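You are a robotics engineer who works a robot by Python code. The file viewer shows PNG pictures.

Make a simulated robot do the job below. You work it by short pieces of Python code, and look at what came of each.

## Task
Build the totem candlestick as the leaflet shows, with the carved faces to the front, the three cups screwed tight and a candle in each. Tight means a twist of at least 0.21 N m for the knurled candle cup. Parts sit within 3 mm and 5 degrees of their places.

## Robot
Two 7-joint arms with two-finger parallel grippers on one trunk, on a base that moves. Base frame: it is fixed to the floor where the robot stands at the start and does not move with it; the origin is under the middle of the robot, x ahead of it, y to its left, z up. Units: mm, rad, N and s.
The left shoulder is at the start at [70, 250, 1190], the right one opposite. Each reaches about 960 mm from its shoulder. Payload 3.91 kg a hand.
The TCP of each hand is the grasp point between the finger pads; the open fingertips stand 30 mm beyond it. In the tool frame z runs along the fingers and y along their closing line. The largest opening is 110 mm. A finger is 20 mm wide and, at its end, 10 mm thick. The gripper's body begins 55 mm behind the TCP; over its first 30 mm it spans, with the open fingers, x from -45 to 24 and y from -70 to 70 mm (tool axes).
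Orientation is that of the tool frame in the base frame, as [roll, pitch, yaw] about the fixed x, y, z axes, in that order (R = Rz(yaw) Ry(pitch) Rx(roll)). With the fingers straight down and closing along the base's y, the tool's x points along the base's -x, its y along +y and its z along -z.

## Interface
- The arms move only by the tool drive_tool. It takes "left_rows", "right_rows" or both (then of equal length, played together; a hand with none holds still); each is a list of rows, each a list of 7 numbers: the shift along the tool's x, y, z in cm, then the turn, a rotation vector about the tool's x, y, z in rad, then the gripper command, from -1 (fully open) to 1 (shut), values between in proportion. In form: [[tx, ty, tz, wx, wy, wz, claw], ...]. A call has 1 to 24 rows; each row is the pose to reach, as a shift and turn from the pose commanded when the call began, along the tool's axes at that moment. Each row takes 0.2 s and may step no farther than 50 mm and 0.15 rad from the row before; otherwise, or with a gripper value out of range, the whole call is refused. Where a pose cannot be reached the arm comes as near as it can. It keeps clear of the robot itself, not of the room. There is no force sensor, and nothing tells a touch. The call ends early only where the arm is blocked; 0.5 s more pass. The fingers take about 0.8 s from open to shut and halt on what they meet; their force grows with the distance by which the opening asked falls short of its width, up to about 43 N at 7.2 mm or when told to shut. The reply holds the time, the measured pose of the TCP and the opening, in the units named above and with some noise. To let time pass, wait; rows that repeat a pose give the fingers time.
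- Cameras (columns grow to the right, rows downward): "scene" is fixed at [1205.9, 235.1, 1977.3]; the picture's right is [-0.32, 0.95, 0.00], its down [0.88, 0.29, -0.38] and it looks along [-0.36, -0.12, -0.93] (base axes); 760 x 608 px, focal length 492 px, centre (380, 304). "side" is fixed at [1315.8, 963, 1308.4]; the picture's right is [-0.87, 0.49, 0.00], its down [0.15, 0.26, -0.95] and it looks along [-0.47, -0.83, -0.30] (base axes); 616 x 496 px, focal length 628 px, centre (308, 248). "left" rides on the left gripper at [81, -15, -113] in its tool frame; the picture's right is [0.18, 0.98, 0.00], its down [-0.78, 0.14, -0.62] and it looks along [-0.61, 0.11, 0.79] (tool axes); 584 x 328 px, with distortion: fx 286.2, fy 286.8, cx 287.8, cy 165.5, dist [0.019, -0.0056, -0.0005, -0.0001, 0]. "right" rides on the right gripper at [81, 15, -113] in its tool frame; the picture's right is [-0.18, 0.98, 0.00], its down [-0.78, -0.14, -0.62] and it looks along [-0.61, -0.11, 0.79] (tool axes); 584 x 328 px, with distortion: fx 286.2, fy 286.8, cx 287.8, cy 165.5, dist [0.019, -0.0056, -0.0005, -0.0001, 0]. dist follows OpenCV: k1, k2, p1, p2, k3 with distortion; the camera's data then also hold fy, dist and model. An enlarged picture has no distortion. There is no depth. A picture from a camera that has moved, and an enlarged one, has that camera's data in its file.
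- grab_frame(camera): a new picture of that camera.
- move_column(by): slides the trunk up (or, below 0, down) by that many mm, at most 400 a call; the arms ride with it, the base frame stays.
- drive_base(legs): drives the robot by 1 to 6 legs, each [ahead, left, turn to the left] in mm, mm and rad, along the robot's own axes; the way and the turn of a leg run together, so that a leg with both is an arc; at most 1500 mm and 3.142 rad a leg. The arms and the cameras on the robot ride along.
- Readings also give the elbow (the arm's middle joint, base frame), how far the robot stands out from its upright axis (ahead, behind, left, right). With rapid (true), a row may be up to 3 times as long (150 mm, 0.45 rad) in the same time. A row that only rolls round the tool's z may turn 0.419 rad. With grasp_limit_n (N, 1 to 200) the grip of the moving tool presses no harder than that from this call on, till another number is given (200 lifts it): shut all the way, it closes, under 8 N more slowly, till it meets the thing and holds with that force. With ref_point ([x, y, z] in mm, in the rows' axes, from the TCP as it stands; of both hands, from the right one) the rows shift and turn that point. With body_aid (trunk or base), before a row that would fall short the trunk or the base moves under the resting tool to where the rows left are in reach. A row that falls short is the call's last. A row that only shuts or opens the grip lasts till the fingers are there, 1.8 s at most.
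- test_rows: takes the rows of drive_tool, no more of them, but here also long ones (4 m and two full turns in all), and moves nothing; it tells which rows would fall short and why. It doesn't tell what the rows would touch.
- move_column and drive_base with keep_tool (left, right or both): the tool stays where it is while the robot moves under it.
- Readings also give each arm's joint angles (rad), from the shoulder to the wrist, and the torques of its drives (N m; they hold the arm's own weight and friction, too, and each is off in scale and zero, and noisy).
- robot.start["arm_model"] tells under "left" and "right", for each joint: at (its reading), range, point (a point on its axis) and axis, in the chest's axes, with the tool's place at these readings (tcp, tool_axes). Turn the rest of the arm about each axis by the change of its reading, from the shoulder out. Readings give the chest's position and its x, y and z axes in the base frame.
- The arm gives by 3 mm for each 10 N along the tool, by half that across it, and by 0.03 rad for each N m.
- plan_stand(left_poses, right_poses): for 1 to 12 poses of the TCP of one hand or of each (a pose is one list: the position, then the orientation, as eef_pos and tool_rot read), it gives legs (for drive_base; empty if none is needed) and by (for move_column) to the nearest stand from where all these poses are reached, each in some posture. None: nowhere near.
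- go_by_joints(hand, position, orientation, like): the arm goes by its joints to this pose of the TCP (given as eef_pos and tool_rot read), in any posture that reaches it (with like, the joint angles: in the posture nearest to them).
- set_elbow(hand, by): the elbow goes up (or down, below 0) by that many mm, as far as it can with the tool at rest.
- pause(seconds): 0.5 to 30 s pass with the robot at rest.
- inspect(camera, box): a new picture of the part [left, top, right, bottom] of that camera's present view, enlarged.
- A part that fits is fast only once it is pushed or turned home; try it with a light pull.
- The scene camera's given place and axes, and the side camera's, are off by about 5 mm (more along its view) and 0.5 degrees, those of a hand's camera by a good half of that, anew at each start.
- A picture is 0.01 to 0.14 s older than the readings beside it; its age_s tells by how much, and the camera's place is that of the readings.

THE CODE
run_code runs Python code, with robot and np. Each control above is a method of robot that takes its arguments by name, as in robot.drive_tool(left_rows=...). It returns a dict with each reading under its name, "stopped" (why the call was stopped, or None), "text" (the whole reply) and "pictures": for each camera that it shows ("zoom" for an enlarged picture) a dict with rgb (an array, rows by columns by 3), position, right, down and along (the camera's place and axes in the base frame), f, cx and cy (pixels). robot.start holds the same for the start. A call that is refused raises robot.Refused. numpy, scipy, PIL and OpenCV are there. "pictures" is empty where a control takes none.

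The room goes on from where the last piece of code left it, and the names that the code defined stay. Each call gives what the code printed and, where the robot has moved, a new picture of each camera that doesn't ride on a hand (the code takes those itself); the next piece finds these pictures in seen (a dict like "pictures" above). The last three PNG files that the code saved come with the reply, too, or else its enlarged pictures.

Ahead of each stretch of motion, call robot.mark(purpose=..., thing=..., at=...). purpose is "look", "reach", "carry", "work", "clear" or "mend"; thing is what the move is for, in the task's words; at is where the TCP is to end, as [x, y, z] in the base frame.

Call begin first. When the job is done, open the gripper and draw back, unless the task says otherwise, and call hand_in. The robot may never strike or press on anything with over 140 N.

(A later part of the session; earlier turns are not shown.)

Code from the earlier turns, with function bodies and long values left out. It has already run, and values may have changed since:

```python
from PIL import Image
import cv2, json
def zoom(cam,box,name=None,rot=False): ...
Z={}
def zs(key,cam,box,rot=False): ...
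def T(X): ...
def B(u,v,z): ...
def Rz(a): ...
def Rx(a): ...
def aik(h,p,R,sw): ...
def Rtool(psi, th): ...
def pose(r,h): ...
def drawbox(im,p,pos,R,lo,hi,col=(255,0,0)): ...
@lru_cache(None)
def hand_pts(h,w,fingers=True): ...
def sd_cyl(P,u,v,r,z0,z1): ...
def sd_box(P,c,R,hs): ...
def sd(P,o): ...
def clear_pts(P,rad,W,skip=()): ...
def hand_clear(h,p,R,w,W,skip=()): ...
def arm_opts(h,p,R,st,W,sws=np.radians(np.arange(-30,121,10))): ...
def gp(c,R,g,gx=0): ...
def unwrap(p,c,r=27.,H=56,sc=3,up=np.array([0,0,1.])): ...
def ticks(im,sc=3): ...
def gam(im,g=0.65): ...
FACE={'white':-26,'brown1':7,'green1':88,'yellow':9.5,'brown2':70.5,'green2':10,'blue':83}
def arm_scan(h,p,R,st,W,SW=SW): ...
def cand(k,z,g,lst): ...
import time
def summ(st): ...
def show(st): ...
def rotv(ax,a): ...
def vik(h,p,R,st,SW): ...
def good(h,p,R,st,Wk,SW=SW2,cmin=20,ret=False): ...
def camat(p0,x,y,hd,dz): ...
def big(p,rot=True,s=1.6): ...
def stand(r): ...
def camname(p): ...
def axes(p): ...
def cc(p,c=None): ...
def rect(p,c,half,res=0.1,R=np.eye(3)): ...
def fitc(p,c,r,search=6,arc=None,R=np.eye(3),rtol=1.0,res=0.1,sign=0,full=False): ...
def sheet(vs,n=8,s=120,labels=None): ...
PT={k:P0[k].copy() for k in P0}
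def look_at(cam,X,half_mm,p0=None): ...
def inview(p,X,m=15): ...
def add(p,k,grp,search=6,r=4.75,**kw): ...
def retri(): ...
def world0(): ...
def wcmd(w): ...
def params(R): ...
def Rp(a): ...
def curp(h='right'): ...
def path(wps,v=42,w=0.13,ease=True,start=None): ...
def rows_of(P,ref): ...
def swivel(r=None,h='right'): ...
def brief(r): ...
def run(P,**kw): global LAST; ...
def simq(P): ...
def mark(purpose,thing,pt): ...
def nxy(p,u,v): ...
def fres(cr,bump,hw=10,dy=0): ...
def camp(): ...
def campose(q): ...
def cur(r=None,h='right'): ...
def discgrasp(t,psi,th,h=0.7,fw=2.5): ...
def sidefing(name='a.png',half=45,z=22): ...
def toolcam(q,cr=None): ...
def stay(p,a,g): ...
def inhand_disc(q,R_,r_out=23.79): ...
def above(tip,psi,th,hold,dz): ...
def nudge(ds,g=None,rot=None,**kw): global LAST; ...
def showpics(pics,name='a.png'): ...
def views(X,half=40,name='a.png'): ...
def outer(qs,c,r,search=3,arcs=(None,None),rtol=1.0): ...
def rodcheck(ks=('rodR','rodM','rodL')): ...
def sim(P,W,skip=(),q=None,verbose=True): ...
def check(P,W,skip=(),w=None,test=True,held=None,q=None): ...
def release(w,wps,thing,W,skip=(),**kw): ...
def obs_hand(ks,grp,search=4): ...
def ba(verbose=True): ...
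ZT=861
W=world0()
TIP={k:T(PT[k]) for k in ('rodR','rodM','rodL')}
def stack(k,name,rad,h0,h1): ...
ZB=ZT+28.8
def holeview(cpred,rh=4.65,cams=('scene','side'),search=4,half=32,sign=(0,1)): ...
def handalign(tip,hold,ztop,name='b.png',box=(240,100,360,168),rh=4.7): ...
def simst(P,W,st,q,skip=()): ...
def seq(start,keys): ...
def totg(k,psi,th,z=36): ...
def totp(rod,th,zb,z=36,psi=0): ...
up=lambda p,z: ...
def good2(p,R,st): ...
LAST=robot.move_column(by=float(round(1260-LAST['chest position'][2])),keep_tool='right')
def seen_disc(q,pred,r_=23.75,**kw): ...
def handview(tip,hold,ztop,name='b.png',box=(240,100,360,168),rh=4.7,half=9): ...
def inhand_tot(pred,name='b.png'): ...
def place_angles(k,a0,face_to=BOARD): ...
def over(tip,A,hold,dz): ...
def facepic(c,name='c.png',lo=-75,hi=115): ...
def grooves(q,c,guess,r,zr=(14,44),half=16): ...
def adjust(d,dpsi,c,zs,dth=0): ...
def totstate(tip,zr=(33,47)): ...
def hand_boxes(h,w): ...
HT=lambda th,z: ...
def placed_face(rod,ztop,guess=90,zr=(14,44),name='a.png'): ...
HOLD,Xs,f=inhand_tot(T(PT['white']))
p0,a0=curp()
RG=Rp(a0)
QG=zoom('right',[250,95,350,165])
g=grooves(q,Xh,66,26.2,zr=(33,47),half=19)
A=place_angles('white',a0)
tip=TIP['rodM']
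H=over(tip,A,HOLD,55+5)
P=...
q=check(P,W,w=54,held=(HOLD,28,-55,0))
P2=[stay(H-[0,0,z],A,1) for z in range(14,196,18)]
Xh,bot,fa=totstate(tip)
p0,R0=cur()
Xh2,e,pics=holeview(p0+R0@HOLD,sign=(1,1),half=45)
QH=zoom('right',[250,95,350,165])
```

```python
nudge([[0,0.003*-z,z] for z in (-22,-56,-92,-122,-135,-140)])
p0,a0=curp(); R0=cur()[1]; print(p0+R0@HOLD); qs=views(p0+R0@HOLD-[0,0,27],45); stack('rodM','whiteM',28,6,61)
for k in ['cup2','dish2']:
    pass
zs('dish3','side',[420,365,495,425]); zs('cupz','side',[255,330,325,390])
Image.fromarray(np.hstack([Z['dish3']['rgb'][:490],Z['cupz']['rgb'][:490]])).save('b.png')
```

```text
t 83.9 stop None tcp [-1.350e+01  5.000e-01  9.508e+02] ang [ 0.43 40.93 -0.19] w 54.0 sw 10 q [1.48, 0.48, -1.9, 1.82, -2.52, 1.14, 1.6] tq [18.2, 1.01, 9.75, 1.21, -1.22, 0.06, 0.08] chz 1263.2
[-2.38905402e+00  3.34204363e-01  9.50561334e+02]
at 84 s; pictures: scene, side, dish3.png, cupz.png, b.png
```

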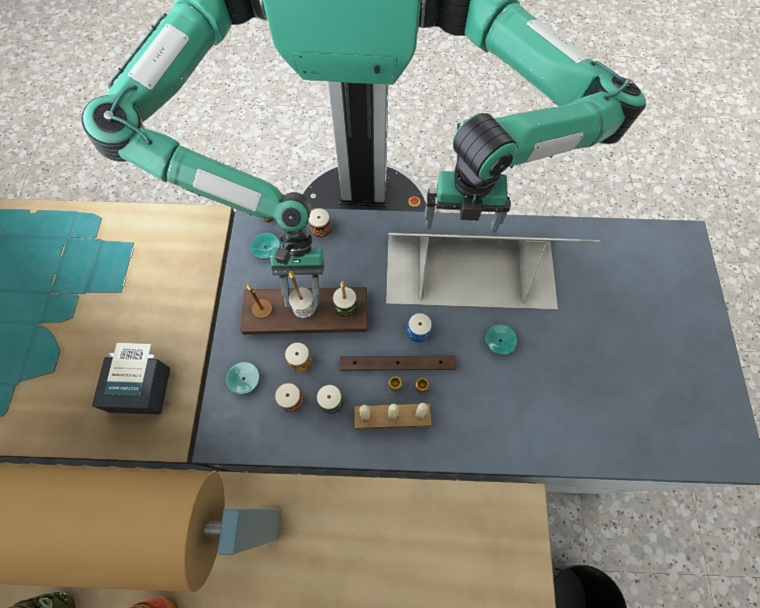

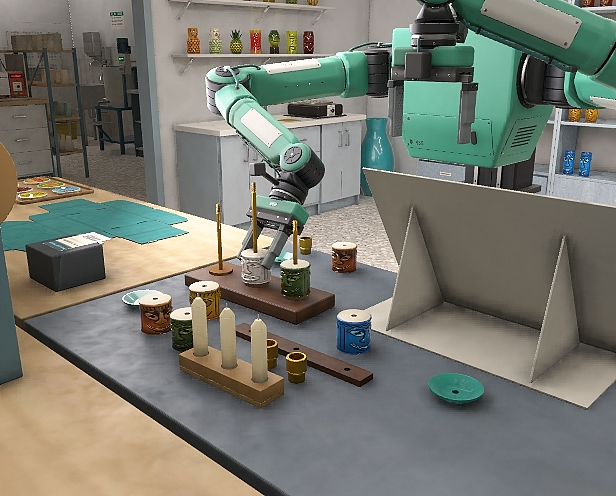

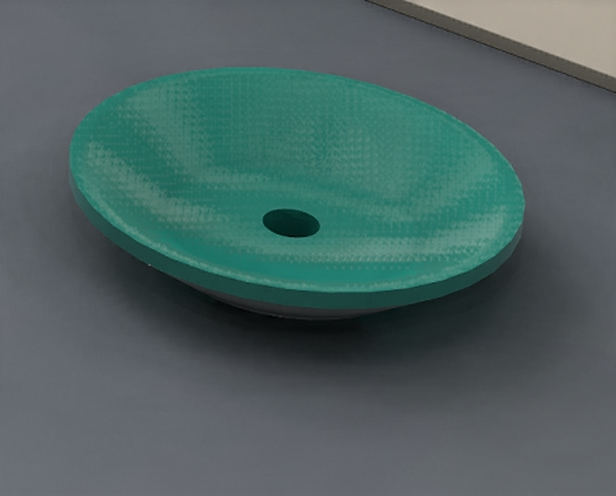

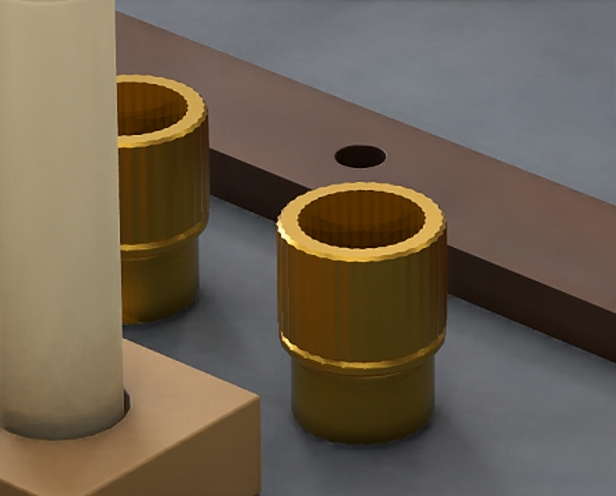

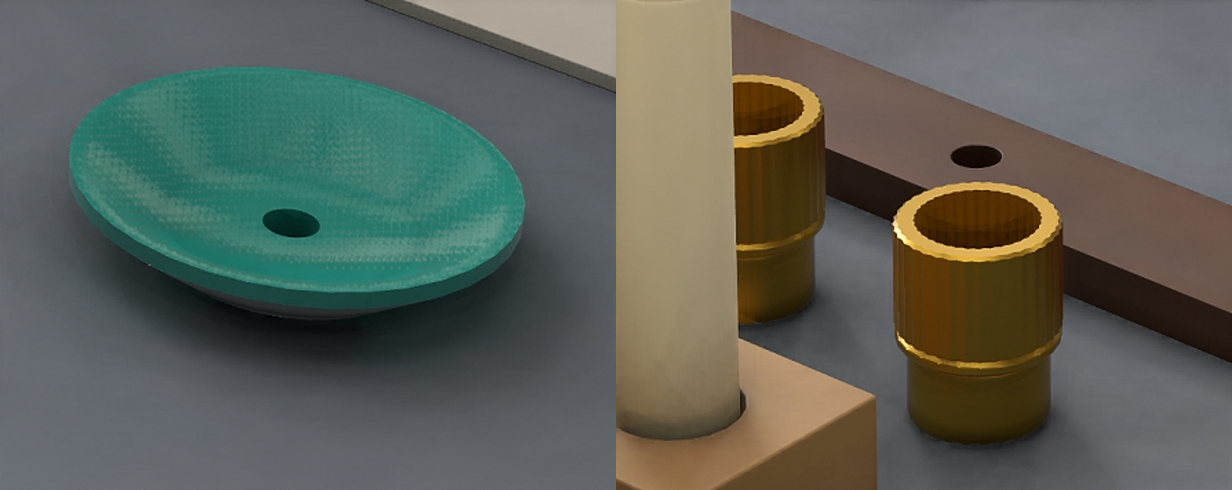

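```python
def tp(k): return T(PT[k])
def vg(t,z,psi,th,g): return gp([t[0],t[1],z],Rtool(psi,th),g)
def pp(name,G,a,zl,Pl,b,zh,prev_z):
    return [(name,[(up(G,max(prev_z-60,zl)),a),(G,a)]),(name+'>',[(up(G,zl),a),(up(Pl,zh),b),(Pl,b),(up(Pl,zh),b)])]
KEYS=[]
KEYS+=pp('g2',totg('green2',10,27),(10,27),1080,totp('rodR',27,ZB+6),(0,27),1110,1140)
KEYS+=pp('bar',np.array([130.6,281,ZT+32]),(89.4,0),1050,np.array([-2.3,62,ZB+93]),(90.4,0),1140,1140)
KEYS+=pp('blue',totg('blue',83.4,27),(83.4,27),1050,totp('rodM',27,ZB+71),(0,27),1160,1140)
KEYS+=pp('br2',totg('brown2',70.5,15),(70.5,15),1050,totp('rodR',15,ZB+71),(0,15),1110,1160)
KEYS+=pp('br1',totg('brown1',7,10),(7,10),1050,totp('rodL',10,ZB+71),(0,10),1110,1100)
KEYS+=pp('yel',totg('yellow',9.5,0),(9.5,0),1100,totp('rodM',0,ZB+126),(0,0),1160,1160)
for n,rod,psi,zb in (('dish2','rodR',10,126),('dish3','rodM',60,181),('dish1','rodL',10,126)):
    KEYS+=pp(n,vg(tp(n),ZT+12,psi,0,22),(psi,0),1120,vg(TIP[rod],ZB+zb+12,10,0,22),(10,0),1150,1160)
for n,rod,psi,zb in (('cup1','rodR',60,131),('cup2','rodM',60,186),('cup3','rodL',60,131)):
    KEYS+=pp(n,vg(tp(n),ZT+26,psi,0,20),(psi,0),1140,vg(TIP[rod],ZB+zb+26,60,0,20),(60,0),1170,1170)
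for n,rod,psi,zb in (('can1','rodR',20,150),('can2','rodM',20,205),('can3','rodL',20,150)):
    KEYS+=pp(n,vg(tp(n),ZT+85,psi,25,15),(psi,25),1200,vg(TIP[rod],ZB+zb+80,10,25,15),(10,25),1230,1230)
S1=(np.array([-40,0,1130.]),np.array([0,35,0.])); SEQ=seq(S1,KEYS)
for i,(n,P) in enumerate(SEQ): SEQ[i]=(n,P[::2]+[P[-1]])
Wa={k:W[k] for k in ['stand','rodR','rodM','rodL','can1']}
Wb=dict(Wa,rodR=('c',0,-100,32,880,1030),rodL=('c',0,100,32,880,1030),rodM=('c',0,0,32,880,1085))
Wc=dict(Wa,rodR=('c',0,-100,30,880,1058),rodL=('c',0,100,30,880,1058),rodM=('c',0,0,30,880,1113))
qn=sim(path([(S1[0],(0,35),None)]),W,verbose=False); st0=stand(LAST)
def simall(st,show=True):
    q=qn.copy()
    for f in np.linspace(0,1,8):
        stf=np.array(st0,float); stf[3]=st0[3]+(st[3]-st0[3])*f; q,s0=simst([stay(S1[0],S1[1],0)],Wa,stf,q)
    for f in np.linspace(0,1,10):
        stf=np.array(st0)+(np.array(st)-st0)*f; stf[3]=st[3]; q,_=simst([stay(S1[0],S1[1],0)],Wa,stf,q)
    o=[]
    for n,P in SEQ:
        Wk=Wa if n[:2] in('g2','ba','bl','br') else (Wb if n[:2] in ('ye','di') else Wc)
        q,s=simst(P,Wk,st,q); c_=int(s[1:].split()[0].rstrip('abcdefghijklmnopqrstuvwxyzRML').replace('can1','').replace('can','') or 0) if False else int(__import__('re').match(r'c(-?\d+)',s).group(1)); m_=float(s.split()[1][1:].split('/')[0])
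        if c_<25 or m_<0.08 or 'ERR' in s: o.append(n+': '+s)
    print(st,len(o),' | '.join(o))
t0=time.time()
for st in [(-597,305,30,1380),(-597,305,30,1440),(-597,305,20,1400),(-594,360,25,1400),(-594,360,20,1440),(-600,250,25,1400),(-600,250,20,1360)]: simall(st)
print(time.time()-t0)
```

```text
(-597, 305, 30, 1380) 6 br1: c186stand m0.00/j3 dq0.64 q6 0.86 ERR | br1>: c86stand m0.00/j3 dq0.38 q6 0.88 ERR | dish1: c113rodR m0.00/j3 dq0.27 q6 1.07 ERR | dish1>: c121stand m0.05/j3 dq0.28 q6 1.10 | cup1: c186rodM m0.00/j2 dq0.45 q6 1.02 ERR | cup1>: c141rodM m0.00/j2 dq0.29 q6 1.04 ERR
(-597, 305, 30, 1440) 14 g2>: c64rodM m0.00/j3 dq0.43 q6 0.41 ERR | br1: c190rodM m0.00/j3 dq0.43 q6 0.84 ERR | br1>: c86stand m0.00/j4 dq0.30 q6 0.85 ERR | dish1: c115rodR m0.00/j3 dq0.38 q6 0.41 ERR | cup1: c157rodR m0.00/j3 dq0.52 q6 0.43 ERR | cup1>: c141rodM m0.07/j4 dq0.38 q6 0.41 | cup2: c19rodM m0.17/j6 dq0.65 q6 0.86 | cup2>: c21rodM m0.16/j6 dq0.62 q6 1.42 | can1: c-2rodM m0.40/j6 dq0.24 q6 1.03 | can1>: c11rodM m0.35/j6 dq0.57 q6 1.08 | can2: c10rodM m0.36/j6 dq0.65 q6 1.03 | can2>: c20rodM m0.23/j4 dq0.56 q6 1.07 | can3: c223rodM m0.00/j1 dq0.63 q6 0.07 ERR | can3>: c204rodM m0.00/j1 dq0.48 q6 0.12 ERR
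(-597, 305, 20, 1400) 20 br2>: c114rodM m0.00/j3 dq0.41 q6 0.83 ERR | br1: c190rodM m0.00/j3 dq0.44 q6 0.88 ERR | br1>: c86stand m0.00/j4 dq0.35 q6 0.91 ERR | dish2>: c97rodR m0.00/j3 dq0.32 q6 0.86 | dish3: c34stand m0.05/j3 dq0.24 q6 0.93 | dish3>: c50stand m0.00/j3 dq0.27 q6 0.95 | dish1: c126rodR m0.00/j2 dq0.39 q6 1.37 ERR | dish1>: c121stand m0.00/j2 dq0.51 q6 0.91 ERR | cup1: c188rodM m0.00/j2 dq0.45 q6 1.15 ERR | cup1>: c141rodM m0.00/j2 dq0.25 q6 1.32 ERR | cup2: c98can1 m0.00/j3 dq0.30 q6 0.86 | cup2>: c114rodL m0.00/j3 dq0.31 q6 0.87 | cup3: c98stand m0.02/j3 dq0.27 q6 0.92 | cup3>: c116stand m0.00/j3 dq0.30 q6 0.93 | can1: c83rodM m0.05/j3 dq0.20 q6 0.42 | can1>: c97rodM m0.00/j3 dq0.38 q6 0.44 | can2: c107rodM m0.00/j3 dq0.35 q6 0.44 | can2>: c122rodM m0.00/j3 dq0.32 q6 0.46 | can3: c127rodL m0.00/j3 dq0.37 q6 0.48 | can3>: c144rodL m0.00/j3 dq0.30 q6 0.50
(-594, 360, 25, 1400) 6 br1: c190rodM m0.00/j3 dq0.60 q6 0.73 ERR | br1>: c86stand m0.00/j4 dq0.36 q6 0.76 ERR | dish1: c106rodR m0.00/j3 dq0.27 q6 0.81 ERR | dish1>: c121stand m0.03/j3 dq0.32 q6 0.86 | cup1: c188rodM m0.00/j3 dq0.43 q6 0.96 ERR | cup1>: c141rodM m0.06/j3 dq0.27 q6 0.99
(-594, 360, 20, 1440) 8 g2>: c57rodM m0.06/j3 dq0.48 q6 0.39 | blue>: c53stand m0.00/j3 dq0.40 q6 0.39 | br2>: c100rodM m0.00/j3 dq0.44 q6 0.77 ERR | br1: c190rodM m0.00/j3 dq0.57 q6 0.73 ERR | br1>: c86stand m0.00/j5 dq0.36 q6 0.75 ERR | dish1: c115rodR m0.00/j3 dq0.50 q6 0.46 ERR | dish1>: c121stand m0.04/j3 dq0.34 q6 0.56 | cup1: c162rodR m0.00/j3 dq0.41 q6 0.47 ERR
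(-600, 250, 25, 1400) 19 br2>: c127rodM m0.02/j3 dq0.42 q6 0.76 | br1: c190rodM m0.00/j3 dq0.43 q6 0.99 ERR | br1>: c86stand m0.00/j4 dq0.31 q6 0.99 ERR | dish2>: c101rodR m0.00/j3 dq0.30 q6 0.80 | dish3: c32stand m0.05/j3 dq0.27 q6 0.96 | dish3>: c49stand m0.00/j3 dq0.31 q6 0.97 | dish1: c126rodR m0.00/j2 dq0.38 q6 1.41 ERR | dish1>: c121stand m0.00/j2 dq0.51 q6 0.91 ERR | cup1: c184rodR m0.00/j2 dq0.45 q6 1.15 ERR | cup1>: c141rodM m0.00/j2 dq0.26 q6 1.37 ERR | cup2>: c112rodM m0.00/j3 dq0.31 q6 0.88 | cup3: c107stand m0.01/j3 dq0.29 q6 0.91 | cup3>: c119rodM m0.00/j3 dq0.31 q6 0.92 | can1: c87rodM m0.05/j3 dq0.20 q6 0.41 | can1>: c100rodM m0.00/j3 dq0.39 q6 0.44 | can2: c109rodM m0.00/j3 dq0.36 q6 0.44 | can2>: c124rodM m0.00/j3 dq0.32 q6 0.46 | can3: c129rodL m0.00/j3 dq0.38 q6 0.49 | can3>: c146rodL m0.00/j3 dq0.30 q6 0.51
(-600, 250, 20, 1360) 19 br1: c190rodM m0.00/j3 dq0.36 q6 1.02 ERR | br1>: c86stand m0.00/j3 dq0.31 q6 0.98 ERR | dish2>: c98rodR m0.00/j3 dq0.31 q6 0.88 | dish3: c21stand m0.07/j3 dq0.25 q6 1.03 | dish3>: c38stand m0.00/j3 dq0.25 q6 1.04 | dish1: c141rodR m0.00/j3 dq0.39 q6 1.33 ERR | dish1>: c121stand m0.00/j2 dq0.59 q6 0.93 ERR | cup1: c188rodM m0.00/j2 dq0.45 q6 1.14 ERR | cup1>: c141rodM m0.00/j2 dq0.26 q6 1.34 ERR | cup2: c86rodM m0.04/j3 dq0.29 q6 0.92 | cup2>: c100rodM m0.00/j3 dq0.27 q6 0.94 | cup3: c93stand m0.03/j3 dq0.26 q6 0.98 | cup3>: c109stand m0.00/j3 dq0.32 q6 0.95 | can1: c81rodM m0.05/j3 dq0.20 q6 0.45 | can1>: c95rodM m0.00/j3 dq0.35 q6 0.48 ERR | can2: c97rodM m0.00/j3 dq0.38 q6 0.51 | can2>: c112rodM m0.00/j3 dq0.29 q6 0.53 | can3: c119rodM m0.01/j3 dq0.32 q6 0.56 | can3>: c134rodM m0.00/j3 dq0.32 q6 0.58
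5.922047853469849
at 84 s; pictures: none, as the robot has not moved
```

```python
import re
def simall(st,sw,show=True):
    a=vik('right',S1[0],Rtool(0,20),st,np.radians([float(sw)]))
    if a is None: return 99,[]
    q=a[0][0]; o=[]
    for n,P in SEQ:
        Wk=Wa if n[:2] in('g2','ba','bl','br') else (Wb if n[:2] in ('ye','di') else Wc)
        q,s=simst(P,Wk,st,q); c_=int(re.match(r'c(-?\d+)',s).group(1)); m_=float(s.split()[1][1:].split('/')[0])
        if c_<20 or m_<0.05 or 'ERR' in s: o.append(n+': '+s.split(' dq')[0]+('E' if 'ERR' in s else ''))
        if len(o)>7: return 50,o
    return len(o),o
t0=time.time(); R_=[]
for v in (250,310,370,430):
  for hd in (15,25,35,45):
    for z in (1320,1380,1440):
      for sw in (-25,-10,5):
        st=(-597+0.062*(v-305),v,hd,z); n,o=simall(st,sw); R_.append((n,st,sw,o))
print(time.time()-t0)
for x in sorted(R_,key=lambda x:x[0])[:12]: print(x[0],np.round(x[1]),x[2],' | '.join(x[3]))
```

```text
64.09996056556702
7 [-600.  250.   15. 1320.] 5 br1: c190rodM m0.00/j3E | br1>: c86stand m0.00/j3E | dish3: c6stand m0.14/j3 | dish1: c115rodR m0.00/j3E | dish1>: c121stand m0.04/j3 | cup1: c185rodR m0.00/j3E | cup1>: c141rodM m0.00/j4E
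50 [-600.  250.   15. 1320.] -25 g2: c-21rodM m0.20/j4 | g2>: c-18rodM m0.36/j4 | bar: c159rodM m0.00/j1E | bar>: c75rodM m0.00/j1E | blue: c119stand m0.00/j1E | blue>: c90rodM m0.00/j1E | br2: c203rodM m0.00/j1E | br2>: c141rodM m0.00/j1E
50 [-600.  250.   15. 1320.] -10 g2: c-10rodM m0.20/j4 | g2>: c-1rodM m0.36/j4 | blue: c5rodL m0.15/j6 | blue>: c19rodM m0.29/j4 | br1: c190rodM m0.00/j4E | br1>: c80rodM m0.00/j4E | yel: c-4rodM m0.12/j6 | yel>: c8rodM m0.01/j6
50 [-600.  250.   15. 1380.] -25 g2: c-24rodM m0.24/j4 | g2>: c-13rodM m0.35/j5 | bar: c18stand m0.24/j6 | blue: c12rodL m0.16/j6 | br1: c190rodM m0.00/j4E | br1>: c86stand m0.00/j4E | yel: c-9rodM m0.11/j6 | yel>: c5rodM m0.00/j6
50 [-600.  250.   15. 1380.] -10 g2: c-12rodM m0.24/j4 | g2>: c-1rodM m0.39/j4 | blue: c15rodL m0.22/j6 | br1: c190rodM m0.00/j4E | br1>: c86stand m0.00/j4E | yel: c-4rodM m0.18/j6 | yel>: c10rodM m0.07/j6 | dish3: c-24stand m0.02/j6
50 [-600.  250.   15. 1380.] 5 br1: c190rodM m0.00/j4E | br1>: c86stand m0.00/j4E | dish3: c-6stand m0.18/j2 | dish3>: c14stand m0.24/j2 | dish1: c115rodR m0.00/j3 | dish1>: c121stand m0.00/j3 | cup1: c188rodM m0.00/j3E | cup1>: c141rodM m0.00/j4E
50 [-600.  250.   15. 1440.] -25 g2: c-14rodM m0.25/j5 | g2>: c-2rodM m0.30/j5 | bar: c8stand m0.34/j6 | br1: c190rodM m0.01/j4 | yel: c-1rodM m0.23/j6 | yel>: c14rodM m0.12/j6 | dish3: c-27stand m0.08/j6E | dish3>: c6stand m0.00/j1E
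50 [-600.  250.   15. 1440.] -10 g2: c-7rodM m0.30/j4 | g2>: c5rodM m0.32/j5 | bar: c12stand m0.37/j6 | br1: c190rodM m0.01/j4 | yel: c2rodM m0.29/j6 | yel>: c18rodM m0.19/j6 | dish3: c-26stand m0.12/j6E | dish3>: c6stand m0.00/j1E
50 [-600.  250.   15. 1440.] 5 g2: c17rodM m0.30/j4 | br1: c190rodM m0.01/j4 | dish3: c-8stand m0.17/j2E | dish3>: c6stand m0.23/j2E | cup1: c188rodM m0.00/j4E | cup1>: c141rodM m0.01/j4 | cup3: c62stand m0.38/j4E | cup3>: c-34stand m0.00/j1E
50 [-600.  250.   25. 1320.] -25 g2: c-13rodM m0.11/j4 | g2>: c-7rodM m0.28/j4 | bar: c159rodM m0.00/j1E | bar>: c73rodM m0.00/j1E | blue: c80stand m0.00/j1E | blue>: c77stand m0.00/j1E | br2: c166rodM m0.00/j1E | br2>: c141rodM m0.00/j1E
50 [-600.  250.   25. 1320.] -10 g2: c105rodM m0.00/j1E | g2>: c89rodR m0.00/j1E | bar: c89rodM m0.00/j1E | bar>: c22rodM m0.00/j1E | blue: c72rodL m0.00/j1E | blue>: c79rodL m0.00/j1E | br2: c162rodM m0.00/j1E | br2>: c141rodM m0.00/j1E
50 [-600.  250.   25. 1320.] 5 g2: c107rodM m0.00/j1E | g2>: c89rodR m0.00/j1E | bar: c89rodM m0.00/j1E | bar>: c22rodM m0.00/j1E | blue: c72rodL m0.00/j1E | blue>: c79rodL m0.00/j1E | br2: c162rodM m0.00/j1E | br2>: c141rodM m0.00/j1E
at 84 s; pictures: none, as the robot has not moved
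```

```python
def build(KEYS,S):
    Q=seq(S,KEYS); return [(n,P[::2]+[P[-1]]) for n,P in Q]
K1=[]
K1+=pp('g2',totg('green2',10,27),(10,27),1080,totp('rodR',27,ZB+6),(0,27),1110,1140)
K1+=pp('bar',np.array([130.6,281,ZT+32]),(89.4,0),1050,np.array([-2.3,62,ZB+93]),(90.4,0),1140,1140)
K1+=pp('blue',totg('blue',83.4,27),(83.4,27),1050,totp('rodM',27,ZB+71),(0,27),1160,1140)
K1+=pp('br2',totg('brown2',70.5,15),(70.5,15),1050,totp('rodR',15,ZB+71),(0,15),1110,1160)
K1+=pp('br1',totg('brown1',7,0),(7,0),1000,totp('rodL',0,ZB+71),(0,0),1110,1060)
K1+=pp('yel',totg('yellow',9.5,0),(9.5,0),1100,totp('rodM',0,ZB+126),(0,0),1160,1160)
for n,rod,psi,zb in (('dish2','rodM',10,181),('dish1','rodR',10,126)):
    K1+=pp(n,vg(tp(n),ZT+12,psi,0,22),(psi,0),1080,vg(TIP[rod],ZB+zb+12,10,0,22),(10,0),ZB+zb+65,1120)
SEQ=build(K1,S1)
def simall(st,dsw,SEQ=SEQ):
    q=qn.copy()
    for f in np.linspace(0,1,4):
        stf=np.array(st0,float); stf[3]=st0[3]+(st[3]-st0[3])*f; q,s0=simst([stay(S1[0],S1[1],0)],Wa,stf,q)
    for f in np.linspace(0,1,5):
        stf=np.array(st0)+(np.array(st)-st0)*f; stf[3]=st[3]; q,_=simst([stay(S1[0],S1[1],0)],Wa,stf,q)
    if dsw is not None: q=vik('right',S1[0],Rp(S1[1]),st,np.radians([float(dsw)]))[0][0]
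    o=[]; cm=999
    for n,P in SEQ:
        Wk=Wa if n[:2] in('g2','ba','bl','br') else (Wb if n[:2] in ('ye','di') else Wc)
        q,s=simst(P,Wk,st,q); c_=int(re.match(r'c(-?\d+)',s).group(1)); m_=float(s.split()[1][1:].split('/')[0]); cm=min(cm,c_)
        if c_<20 or m_<0.03 or 'ERR' in s: o.append(n+': '+s.split(' dq')[0]+('E' if 'ERR' in s else ''))
        if len(o)>5: return 50,o,cm
    return len(o),o,cm
t0=time.time(); R_=[]
for v in (200,260,320,380):
  for hd in (-5,3,10,18):
    for z in (1290,1330,1380):
      for sw in (None,25):
        st=(-597+0.062*(v-305),v,hd,z); n,o,cm=simall(st,sw); R_.append((n,st,sw,o,cm))
print(time.time()-t0)
for x in sorted(R_,key=lambda x:(x[0],-x[4]))[:14]: print(x[0],np.round(x[1]),x[2],x[4],' | '.join(x[3]))
```

```text
36.28880190849304
1 [-600.  260.    3. 1290.] None 7 g2: c7rodM m0.34/j4
2 [-592.  380.   18. 1330.] None 22 br1: c174stand m0.00/j3E | br1>: c121stand m0.02/j4
2 [-604.  200.   10. 1380.] None 21 dish1: c115rodR m0.00/j3 | dish1>: c124rodR m0.00/j3
2 [-604.  200.   10. 1330.] None 20 dish1: c115rodR m0.00/j3 | dish1>: c124rodR m0.00/j3
2 [-604.  200.    3. 1290.] None 3 g2: c9rodM m0.36/j4 | bar: c3stand m0.20/j2
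3 [-600.  260.   18. 1330.] None 27 br1: c176stand m0.00/j3E | br1>: c121stand m0.00/j3E | dish1: c112rodR m0.00/j3E
3 [-604.  200.   18. 1290.] None 25 br1: c176stand m0.00/j4E | br1>: c121stand m0.00/j4E | dish1: c115rodR m0.00/j3
3 [-600.  260.   18. 1290.] None 21 br1: c176stand m0.00/j4E | br1>: c121stand m0.00/j4E | dish1: c114rodR m0.00/j3E
3 [-604.  200.   10. 1290.] None 17 g2: c17rodM m0.27/j4 | br1: c176stand m0.01/j4 | br1>: c121stand m0.02/j4
3 [-592.  380.   10. 1330.] None 17 g2: c17rodM m0.32/j4 | br1: c176stand m0.00/j3 | dish1: c112rodR m0.00/j3E
3 [-596.  320.    3. 1330.] None 11 g2: c11rodM m0.36/j4 | dish1: c115rodR m0.00/j3 | dish1>: c124rodR m0.00/j3
3 [-592.  380.    3. 1290.] None 4 g2: c4rodM m0.38/j4 | yel: c16rodM m0.38/j3 | dish1: c115rodR m0.00/j3
3 [-604.  200.    3. 1330.] None -17 g2: c12rodM m0.37/j4 | bar: c-17stand m0.07/j2E | bar>: c12stand m0.16/j2
4 [-604.  200.   18. 1380.] None 34 br1: c175rodM m0.02/j4 | br1>: c121stand m0.02/j3 | dish1: c115rodR m0.00/j3E | dish1>: c124rodR m0.00/j3
at 84 s; pictures: none, as the robot has not moved
```

```python
p0,a0=curp()
release(70,[(p0+[-18,0,25],(0,41),None),(p0+[-32,0,80],(2,37),None)],'white totem',W,skip=('board','discM'))
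mark('reach','far green totem (raise the trunk and step to the middle stand)',cur()[0]+[0,0,110])
LAST=robot.move_column(by=float(round(1372-LAST['chest position'][2]))); brief(LAST)
def legto(u,v,hd):
    st=stand(LAST); dth=np.radians(hd-st[2]); o0=T(list(LAST['robot x, y, heading'][:2])+[0])[:2]; off=np.array([9.,0])
    d=np.array([u,v])-Rz(np.radians(hd))[:2,:2]@off-o0
    a=Rz(-np.radians(st[2])-dth/2)[:2,:2]@d/np.sinc(dth/2/np.pi); return [float(round(a[0],1)),float(round(a[1],1)),float(round(dth,3))]
leg=legto(-603,200,10); print(leg)
LAST=robot.drive_base(legs=[leg],keep_tool='right'); brief(LAST); print(np.round(stand(LAST),1),T(LAST['left_eef_pos']))
t=T(LAST['left_eef_pos']); W['lefthand']=('c',t[0],t[1],110,t[2]-35,1700)
placed_face('rodM',ZB+61)
G2=totg('green2',10,27,38)
P=path([([110,40,1135],(8,28),None),(up(G2,1010),(10,27),None),(G2+[0,0,45],(10,27),None),(G2,(10,27),None)]); q=check(P,W)
```

```text
5 rows; hand clearance 6.6 whiteM at row 0; [6, 6, 17, 33, 33]
arm clearance (np.float64(86.3), 'rodM', 0) joint margin (np.float64(0.34), 5, 0) max step 0.11 err 0.0000 min q6 1.13 end q [1.61, 0.53, -1.84, 1.95, -2.3, 1.22, 1.51] elbow [-261. -348. 1273.]
t 85.5 stop None tcp [-4.5500e+01  4.0000e-01  1.0312e+03] ang [ 2.01 37.13  0.  ] w 70.1 sw 9 q [1.59, 0.54, -1.82, 1.96, -2.32, 1.23, 1.51] tq [17.01, 0.68, 9.12, 0.13, -0.88, -0.16, 0.02] chz 1268.5
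t 87.5 stop None tcp [-4.6200e+01  5.0000e-01  1.1344e+03] ang [ 2.09 37.13 -0.07] w 70.1 sw 10 q [1.6, 0.54, -1.82, 1.96, -2.31, 1.23, 1.51] tq [17.41, 1.77, 9.58, 0.52, -0.8, 0.01, 0.02] chz 1369.7
[38.7, 75.5, 0.257]
t 90.4 stop None tcp [ -44.9   -2.  1135.7] ang [ 2.04 36.99  0.28] w 70.1 sw 9 q [1.63, 1.14, -1.91, 2.31, -2.41, 1.24, 1.51] tq [11.12, 0.94, 7.98, 0.75, -0.89, -0.24, 0.04] chz 1370.6
[-609.7  197.1   10.  1370.6] [ -78.99493433  553.75919889 1319.7       ]
rodM centre-rod [ 0.1  -0.18] r 26.72 grooves (np.float64(82.9), np.float64(102.6)) face 2.8
12 rows; hand clearance 7.0 green2 at row 10; [35, 34, 61, 81, 98, 110, 94, 56, 33, 20, 7, 7]
arm clearance (np.float64(23.0), 'rodM', 11) joint margin (np.float64(0.29), 4, 0) max step 0.15 err 0.0000 min q6 0.68 end q [1.29, 0.49, -1.89, 1.0, -1.92, 0.68, 0.8] elbow [-131. -148. 1265.]
every row is in reach
at 90 s; pictures: scene, side, a.png
```

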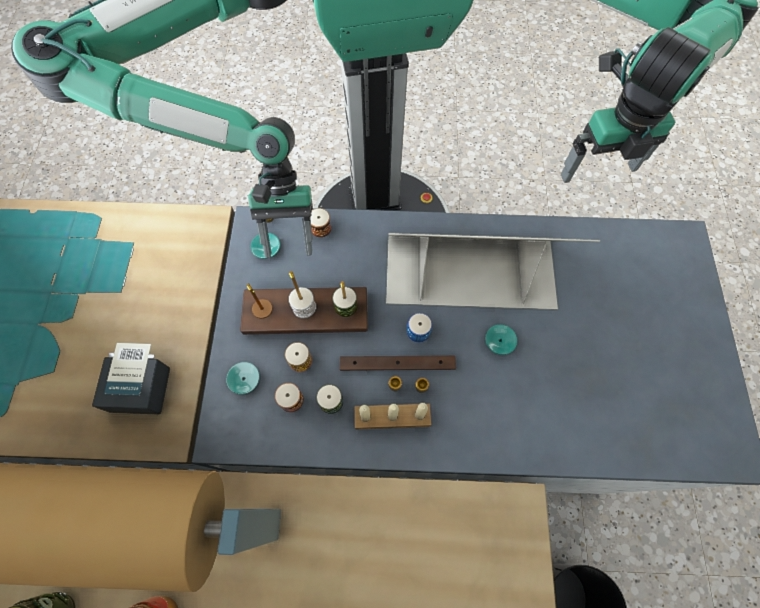

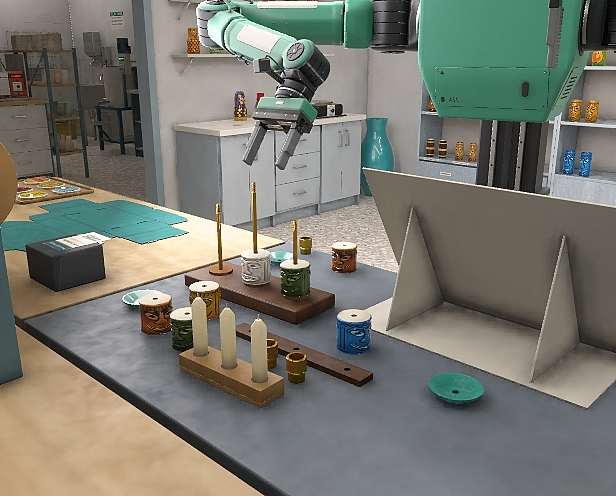

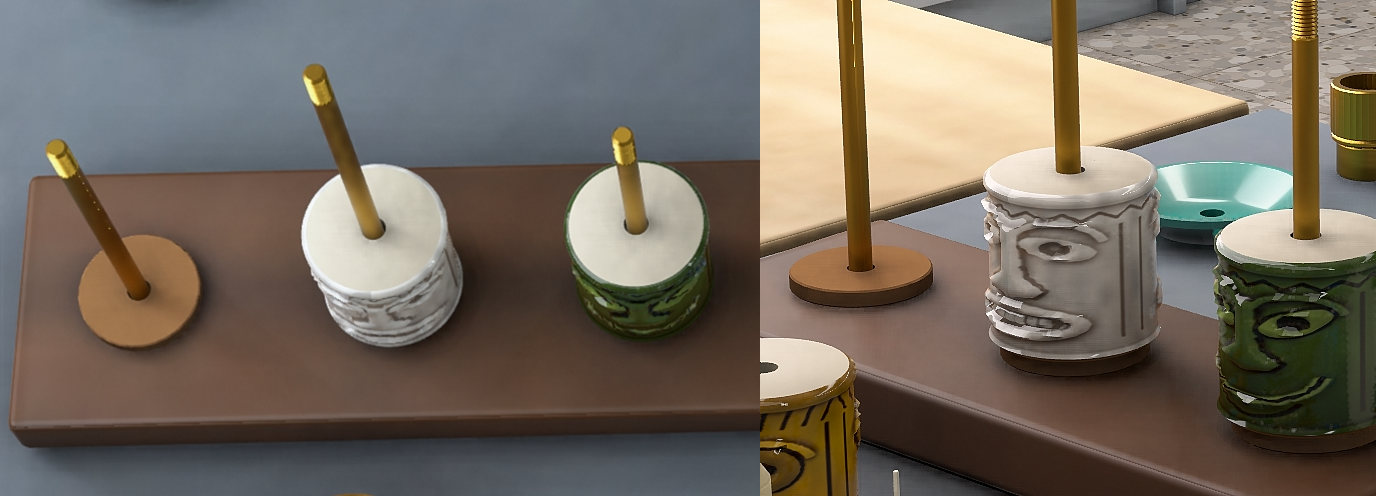

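```python
mark('reach','far green totem',G2); run(P)
X,Xs,f=inhand_tot(T(PT['green2'])); p0,R0=cur(); print(X,Xs,f['r'])
print('want',HT(27,38),'move by',R0@(X-HT(27,38)))
qs=views(T(PT['green2'])-[0,0,20],45)
```

```text
t 93.3 stop None tcp [208.3  64.8 914.3] ang [10.09 27.05  0.13] w 70.1 sw 17 q [1.3, 0.51, -1.89, 1.03, -1.95, 0.69, 0.81] tq [20.08, 2.49, 7.53, -0.88, -0.38, -0.68, 0.1] chz 1369.8
[7.47607123 1.02289755 1.89264734] [7.54177171 1.03234914 1.79315795] 4.67412624398555
want [7.7178385  0.2        1.85288909] move by [-0.04917323 -0.84448804 -0.14701851]
at 93 s; pictures: scene, side, b.png, a.png
```

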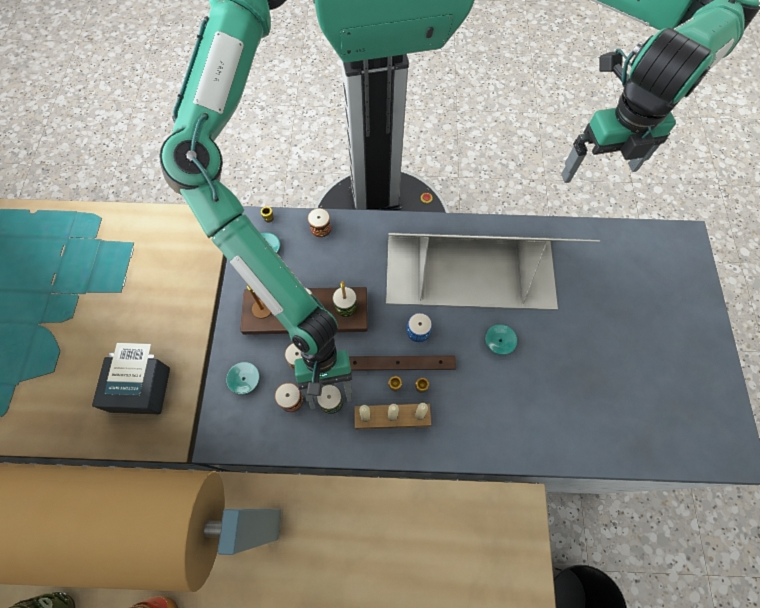

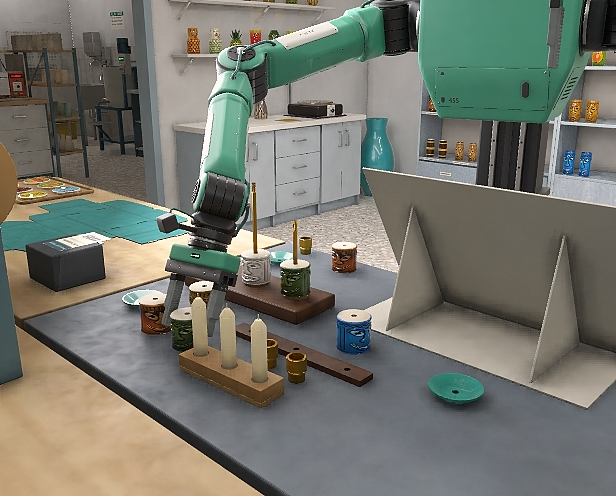

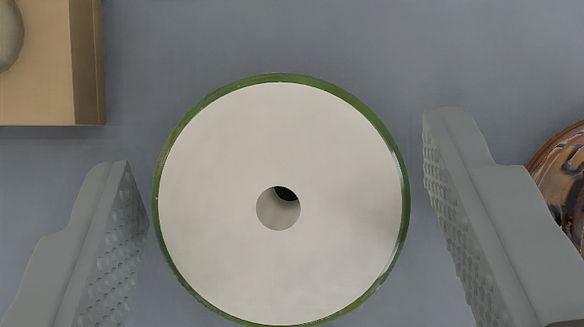

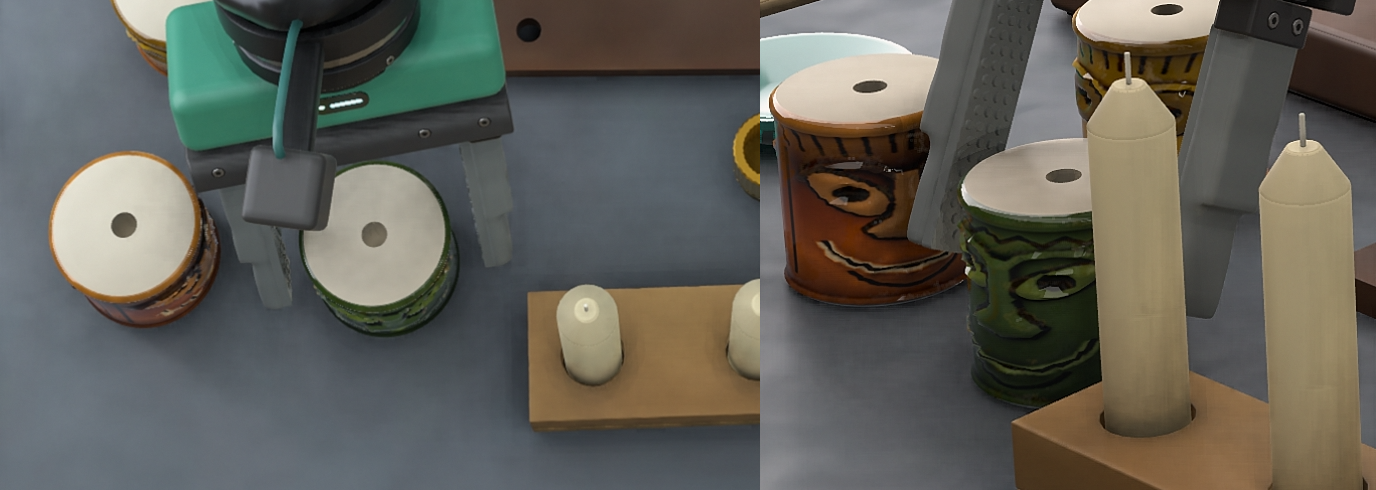

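```python
nudge([[0,0,0]],g=[1.0],grasp_limit_n=30)
assert 49<LAST['right_gripper_width']<57
HOLD,Xs,f=inhand_tot(T(PT['green2'])); p0,a0=curp(); RG=Rp(a0); print(HOLD,Xs,a0); W.pop('green2'); QG=zoom('right',[250,105,350,175])
Xh,e,pics=holeview(p0+RG@HOLD,sign=(1,1),half=45); print(Xh,T(PT['green2']),e)
def unw(c,cam='side',r=26.6):
    q=look_at(cam,B(*c)-[0,0,27],36); return unwrap(cc(q),B(*c),r=r,H=55,sc=6)
def match(im,ref,lo,hi,guess,rows=(0.2,0.85),span=12):
    def prep(x):
        x=cv2.resize(x,(2160,220),interpolation=cv2.INTER_AREA).astype(np.float32); x=np.minimum(np.log(x.sum(-1)+30),np.log(330)); x=cv2.GaussianBlur(x,(0,0),2)-cv2.GaussianBlur(x,(0,0),12); return x[int(rows[0]*220):int(rows[1]*220)]
    a,b_=prep(im),prep(ref); t=b_[4:-4,int((180+lo)*6):int((180+hi)*6)]; s=a[:,int((180+lo+guess-span)*6):int((180+hi+guess+span)*6)]
    m=cv2.matchTemplate(s,t,cv2.TM_CCOEFF_NORMED); j,i=np.unravel_index(m.argmax(),m.shape); return guess-span+i/6,float(m.max())
cg=np.array([TIP['rodL'][0]+0.3,TIP['rodL'][1]-0.2,ZB+61]); UG=unw(cg); U=unw(Xh)
print(match(U,UG,5,45,9))
Image.fromarray(ticks(gam(np.vstack([cv2.resize(x,(2160,220)) for x in (UG,U)])),6)[:,800:1800]).save('a.png')
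```

```text
t 94.2 stop None tcp [208.7  64.7 913.3] ang [10.27 26.94  0.09] w 54.2 sw 16 q [1.3, 0.51, -1.88, 1.03, -1.94, 0.69, 0.81] tq [20.26, 3.43, 6.82, -0.35, -0.46, -0.49, 0.08] chz 1369.8
[8.18367164 0.29170736 1.12738416] [7.39244126 0.16894115 2.32882138] [10.26784839 26.93721202  0.08774633]
[216.89570186  66.86909502 915.97453697] [216.73893526  65.72345052 915.97043882] [0.02 0.02]
Traceback (most recent call last):
  File "code73", line 14, in <module>
    print(match(U,UG,5,45,9))
          ~~~~~^^^^^^^^^^^^^
  File "code73", line 12, in match
    m=cv2.matchTemplate(s,t,cv2.TM_CCOEFF_NORMED); j,i=np.unravel_index(m.argmax(),m.shape); return guess-span+i/6,float(m.max())
cv2.error: OpenCV(4.12.0) /io/opencv/modules/imgproc/src/templmatch.cpp:1168: error: (-215:Assertion failed) (depth == CV_8U || depth == CV_32F) && type == _templ.type() && _img.dims() <= 2 in function 'matchTemplate'
at 94 s; pictures: scene, side, b.png
```

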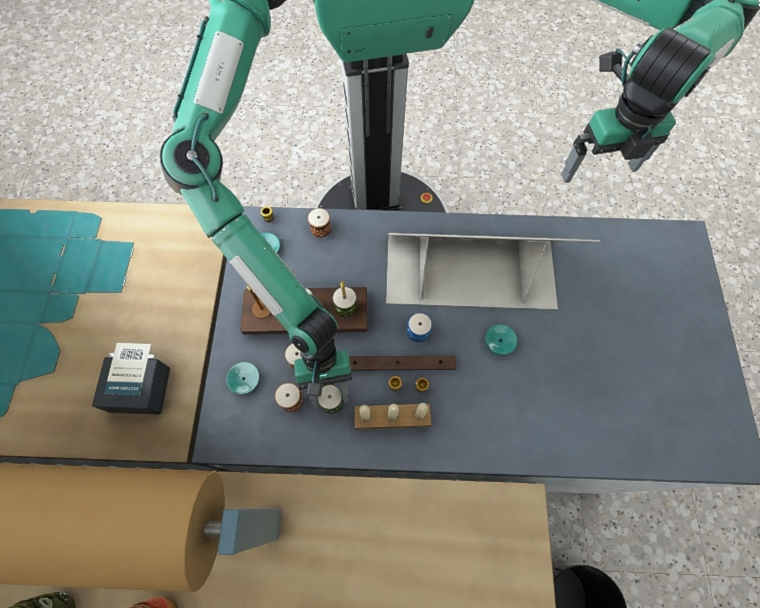

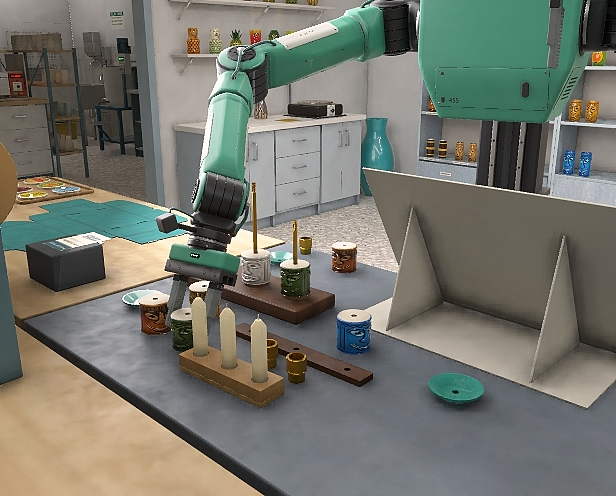

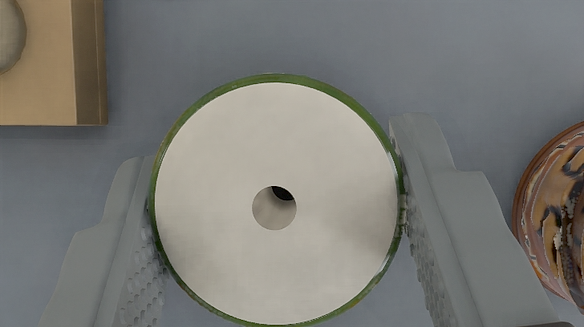

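```python
def match(im,ref,lo,hi,guess,rows=(0.2,0.85),span=12):
    def prep(x):
        x=cv2.resize(x,(2160,220),interpolation=cv2.INTER_AREA).astype(np.float32); x=np.minimum(np.log(x.sum(-1)+30),5.8).astype(np.float32); x=cv2.GaussianBlur(x,(0,0),2)-cv2.GaussianBlur(x,(0,0),12); return x[int(rows[0]*220):int(rows[1]*220)]
    a,b_=prep(im),prep(ref); t=b_[4:-4,int((180+lo)*6):int((180+hi)*6)]; s=a[:,int((180+lo+guess-span)*6):int((180+hi+guess+span)*6)]
    m=cv2.matchTemplate(s,t,cv2.TM_CCOEFF_NORMED); j,i=np.unravel_index(m.argmax(),m.shape); return guess-span+i/6,float(m.max())
print(match(U,UG,5,45,9))
Image.fromarray(ticks(gam(np.vstack([cv2.resize(x,(2160,220)) for x in (UG,U)])),6)[:,800:1800]).save('a.png')
```

```text
(np.float64(10.833333333333334), 0.9342801570892334)
at 94 s; pictures: a.png
```

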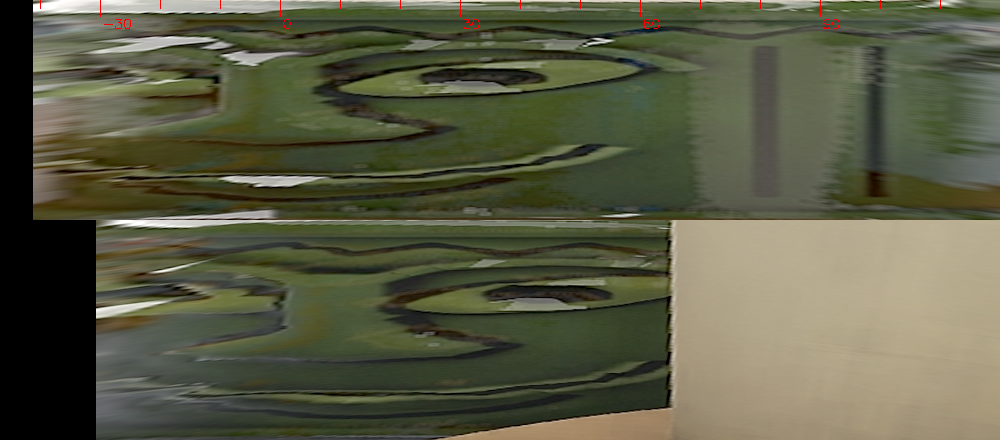

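```python
FACE['green2']=11.8; HOLD=(HOLD+Xs)/2; A=place_angles('green2',a0); tip=TIP['rodR']; H=over(tip,A,HOLD,55+5)
P=path([(p0+[0,-2,80],a0,None),(np.array([150,-10,1080.]),(5,A[1],A[2]),None),(H+[45,8,20],(0,A[1],A[2]),None),(H+[0,0,12],A,None),(H,A,None)])
q=check(P,W,w=54,held=(HOLD,28,-55,0))
P2=[stay(H-[0,0,z],A,1) for z in range(10,141,13)]; check(P2,W,w=54,q=q,skip=('board',))
```

```text
12 rows; hand clearance 21.8 brown2 at row 0; [21, 35, 45, 76, 98, 83, 69, 67, 64, 54, 45, 34]
held clearance (np.float64(5.0), 'rodR') [28, 33, 49, 71, 93, 110, 106, 82, 49, 25, 18, 5]
arm clearance (np.float64(36.3), 'rodM', 0) joint margin (np.float64(0.43), 4, 10) max step 0.11 err 0.0000 min q6 0.71 end q [1.61, 1.27, -1.94, 2.08, -2.19, 1.06, 1.2] elbow [-302. -385. 1368.]
every row is in reach
11 rows; hand clearance 8.0 rodR at row 9; [28, 23, 22, 22, 22, 22, 20, 14, 8, 8, 8]
arm clearance (np.float64(79.3), 'rodR', 10) joint margin (np.float64(0.39), 5, 10) max step 0.03 err 0.0000 min q6 0.84 end q [1.35, 1.14, -2.03, 1.9, -2.47, 0.84, 1.42] elbow [-263. -356. 1323.]
at 94 s; pictures: scene, side
```

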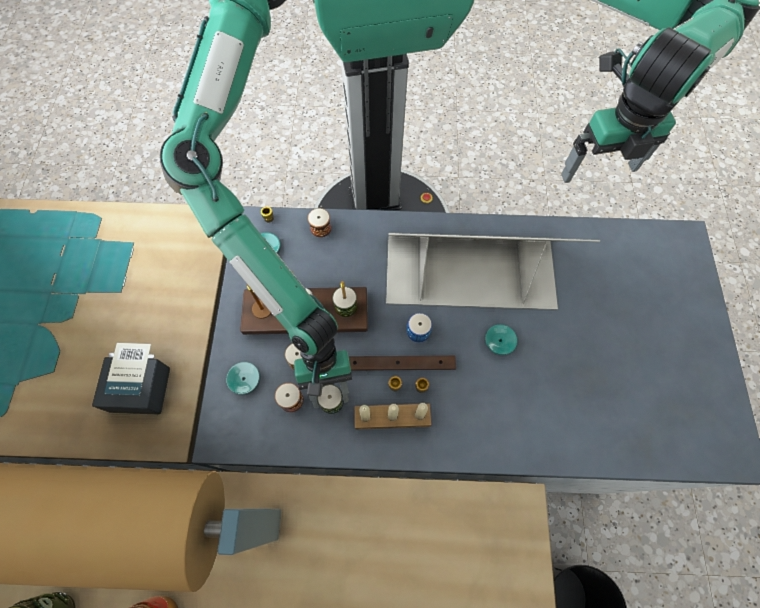

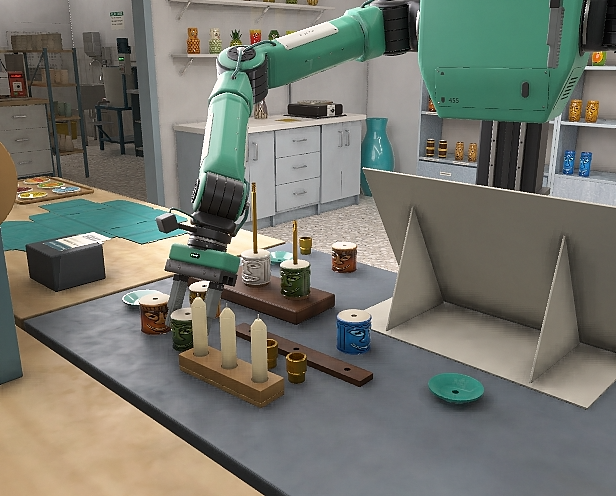

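```python
mark('carry','second green totem onto the right rod',over([tip[0],tip[1],ZB],A,HOLD,61)); run(P)
Xh,bot,fa=totstate(tip); print(match(unw(Xh),UG,5,45,0))
QH=zoom('right',[250,105,350,175]); Image.fromarray(np.hstack([QG['rgb'],QH['rgb']])).save('b.png')
```

```text
t 97.7 stop None tcp [ -10.6  -97.5 1088.3] ang [-1.43 26.82  0.13] w 54.2 sw 11 q [1.58, 1.28, -1.91, 2.09, -2.2, 1.07, 1.22] tq [11.6, 1.16, 9.29, 1.31, -0.88, -0.3, 0.08] chz 1373.2
top-tip [-0.74  1.95 60.07] [0.13 0.13] bottom-tip [-0.85  1.98  5.07] grooves (np.float64(81.3), np.float64(99.9)) face 0.6
(np.float64(-0.6666666666666661), 0.7859334349632263)
at 98 s; pictures: scene, side, a.png, b.png
```

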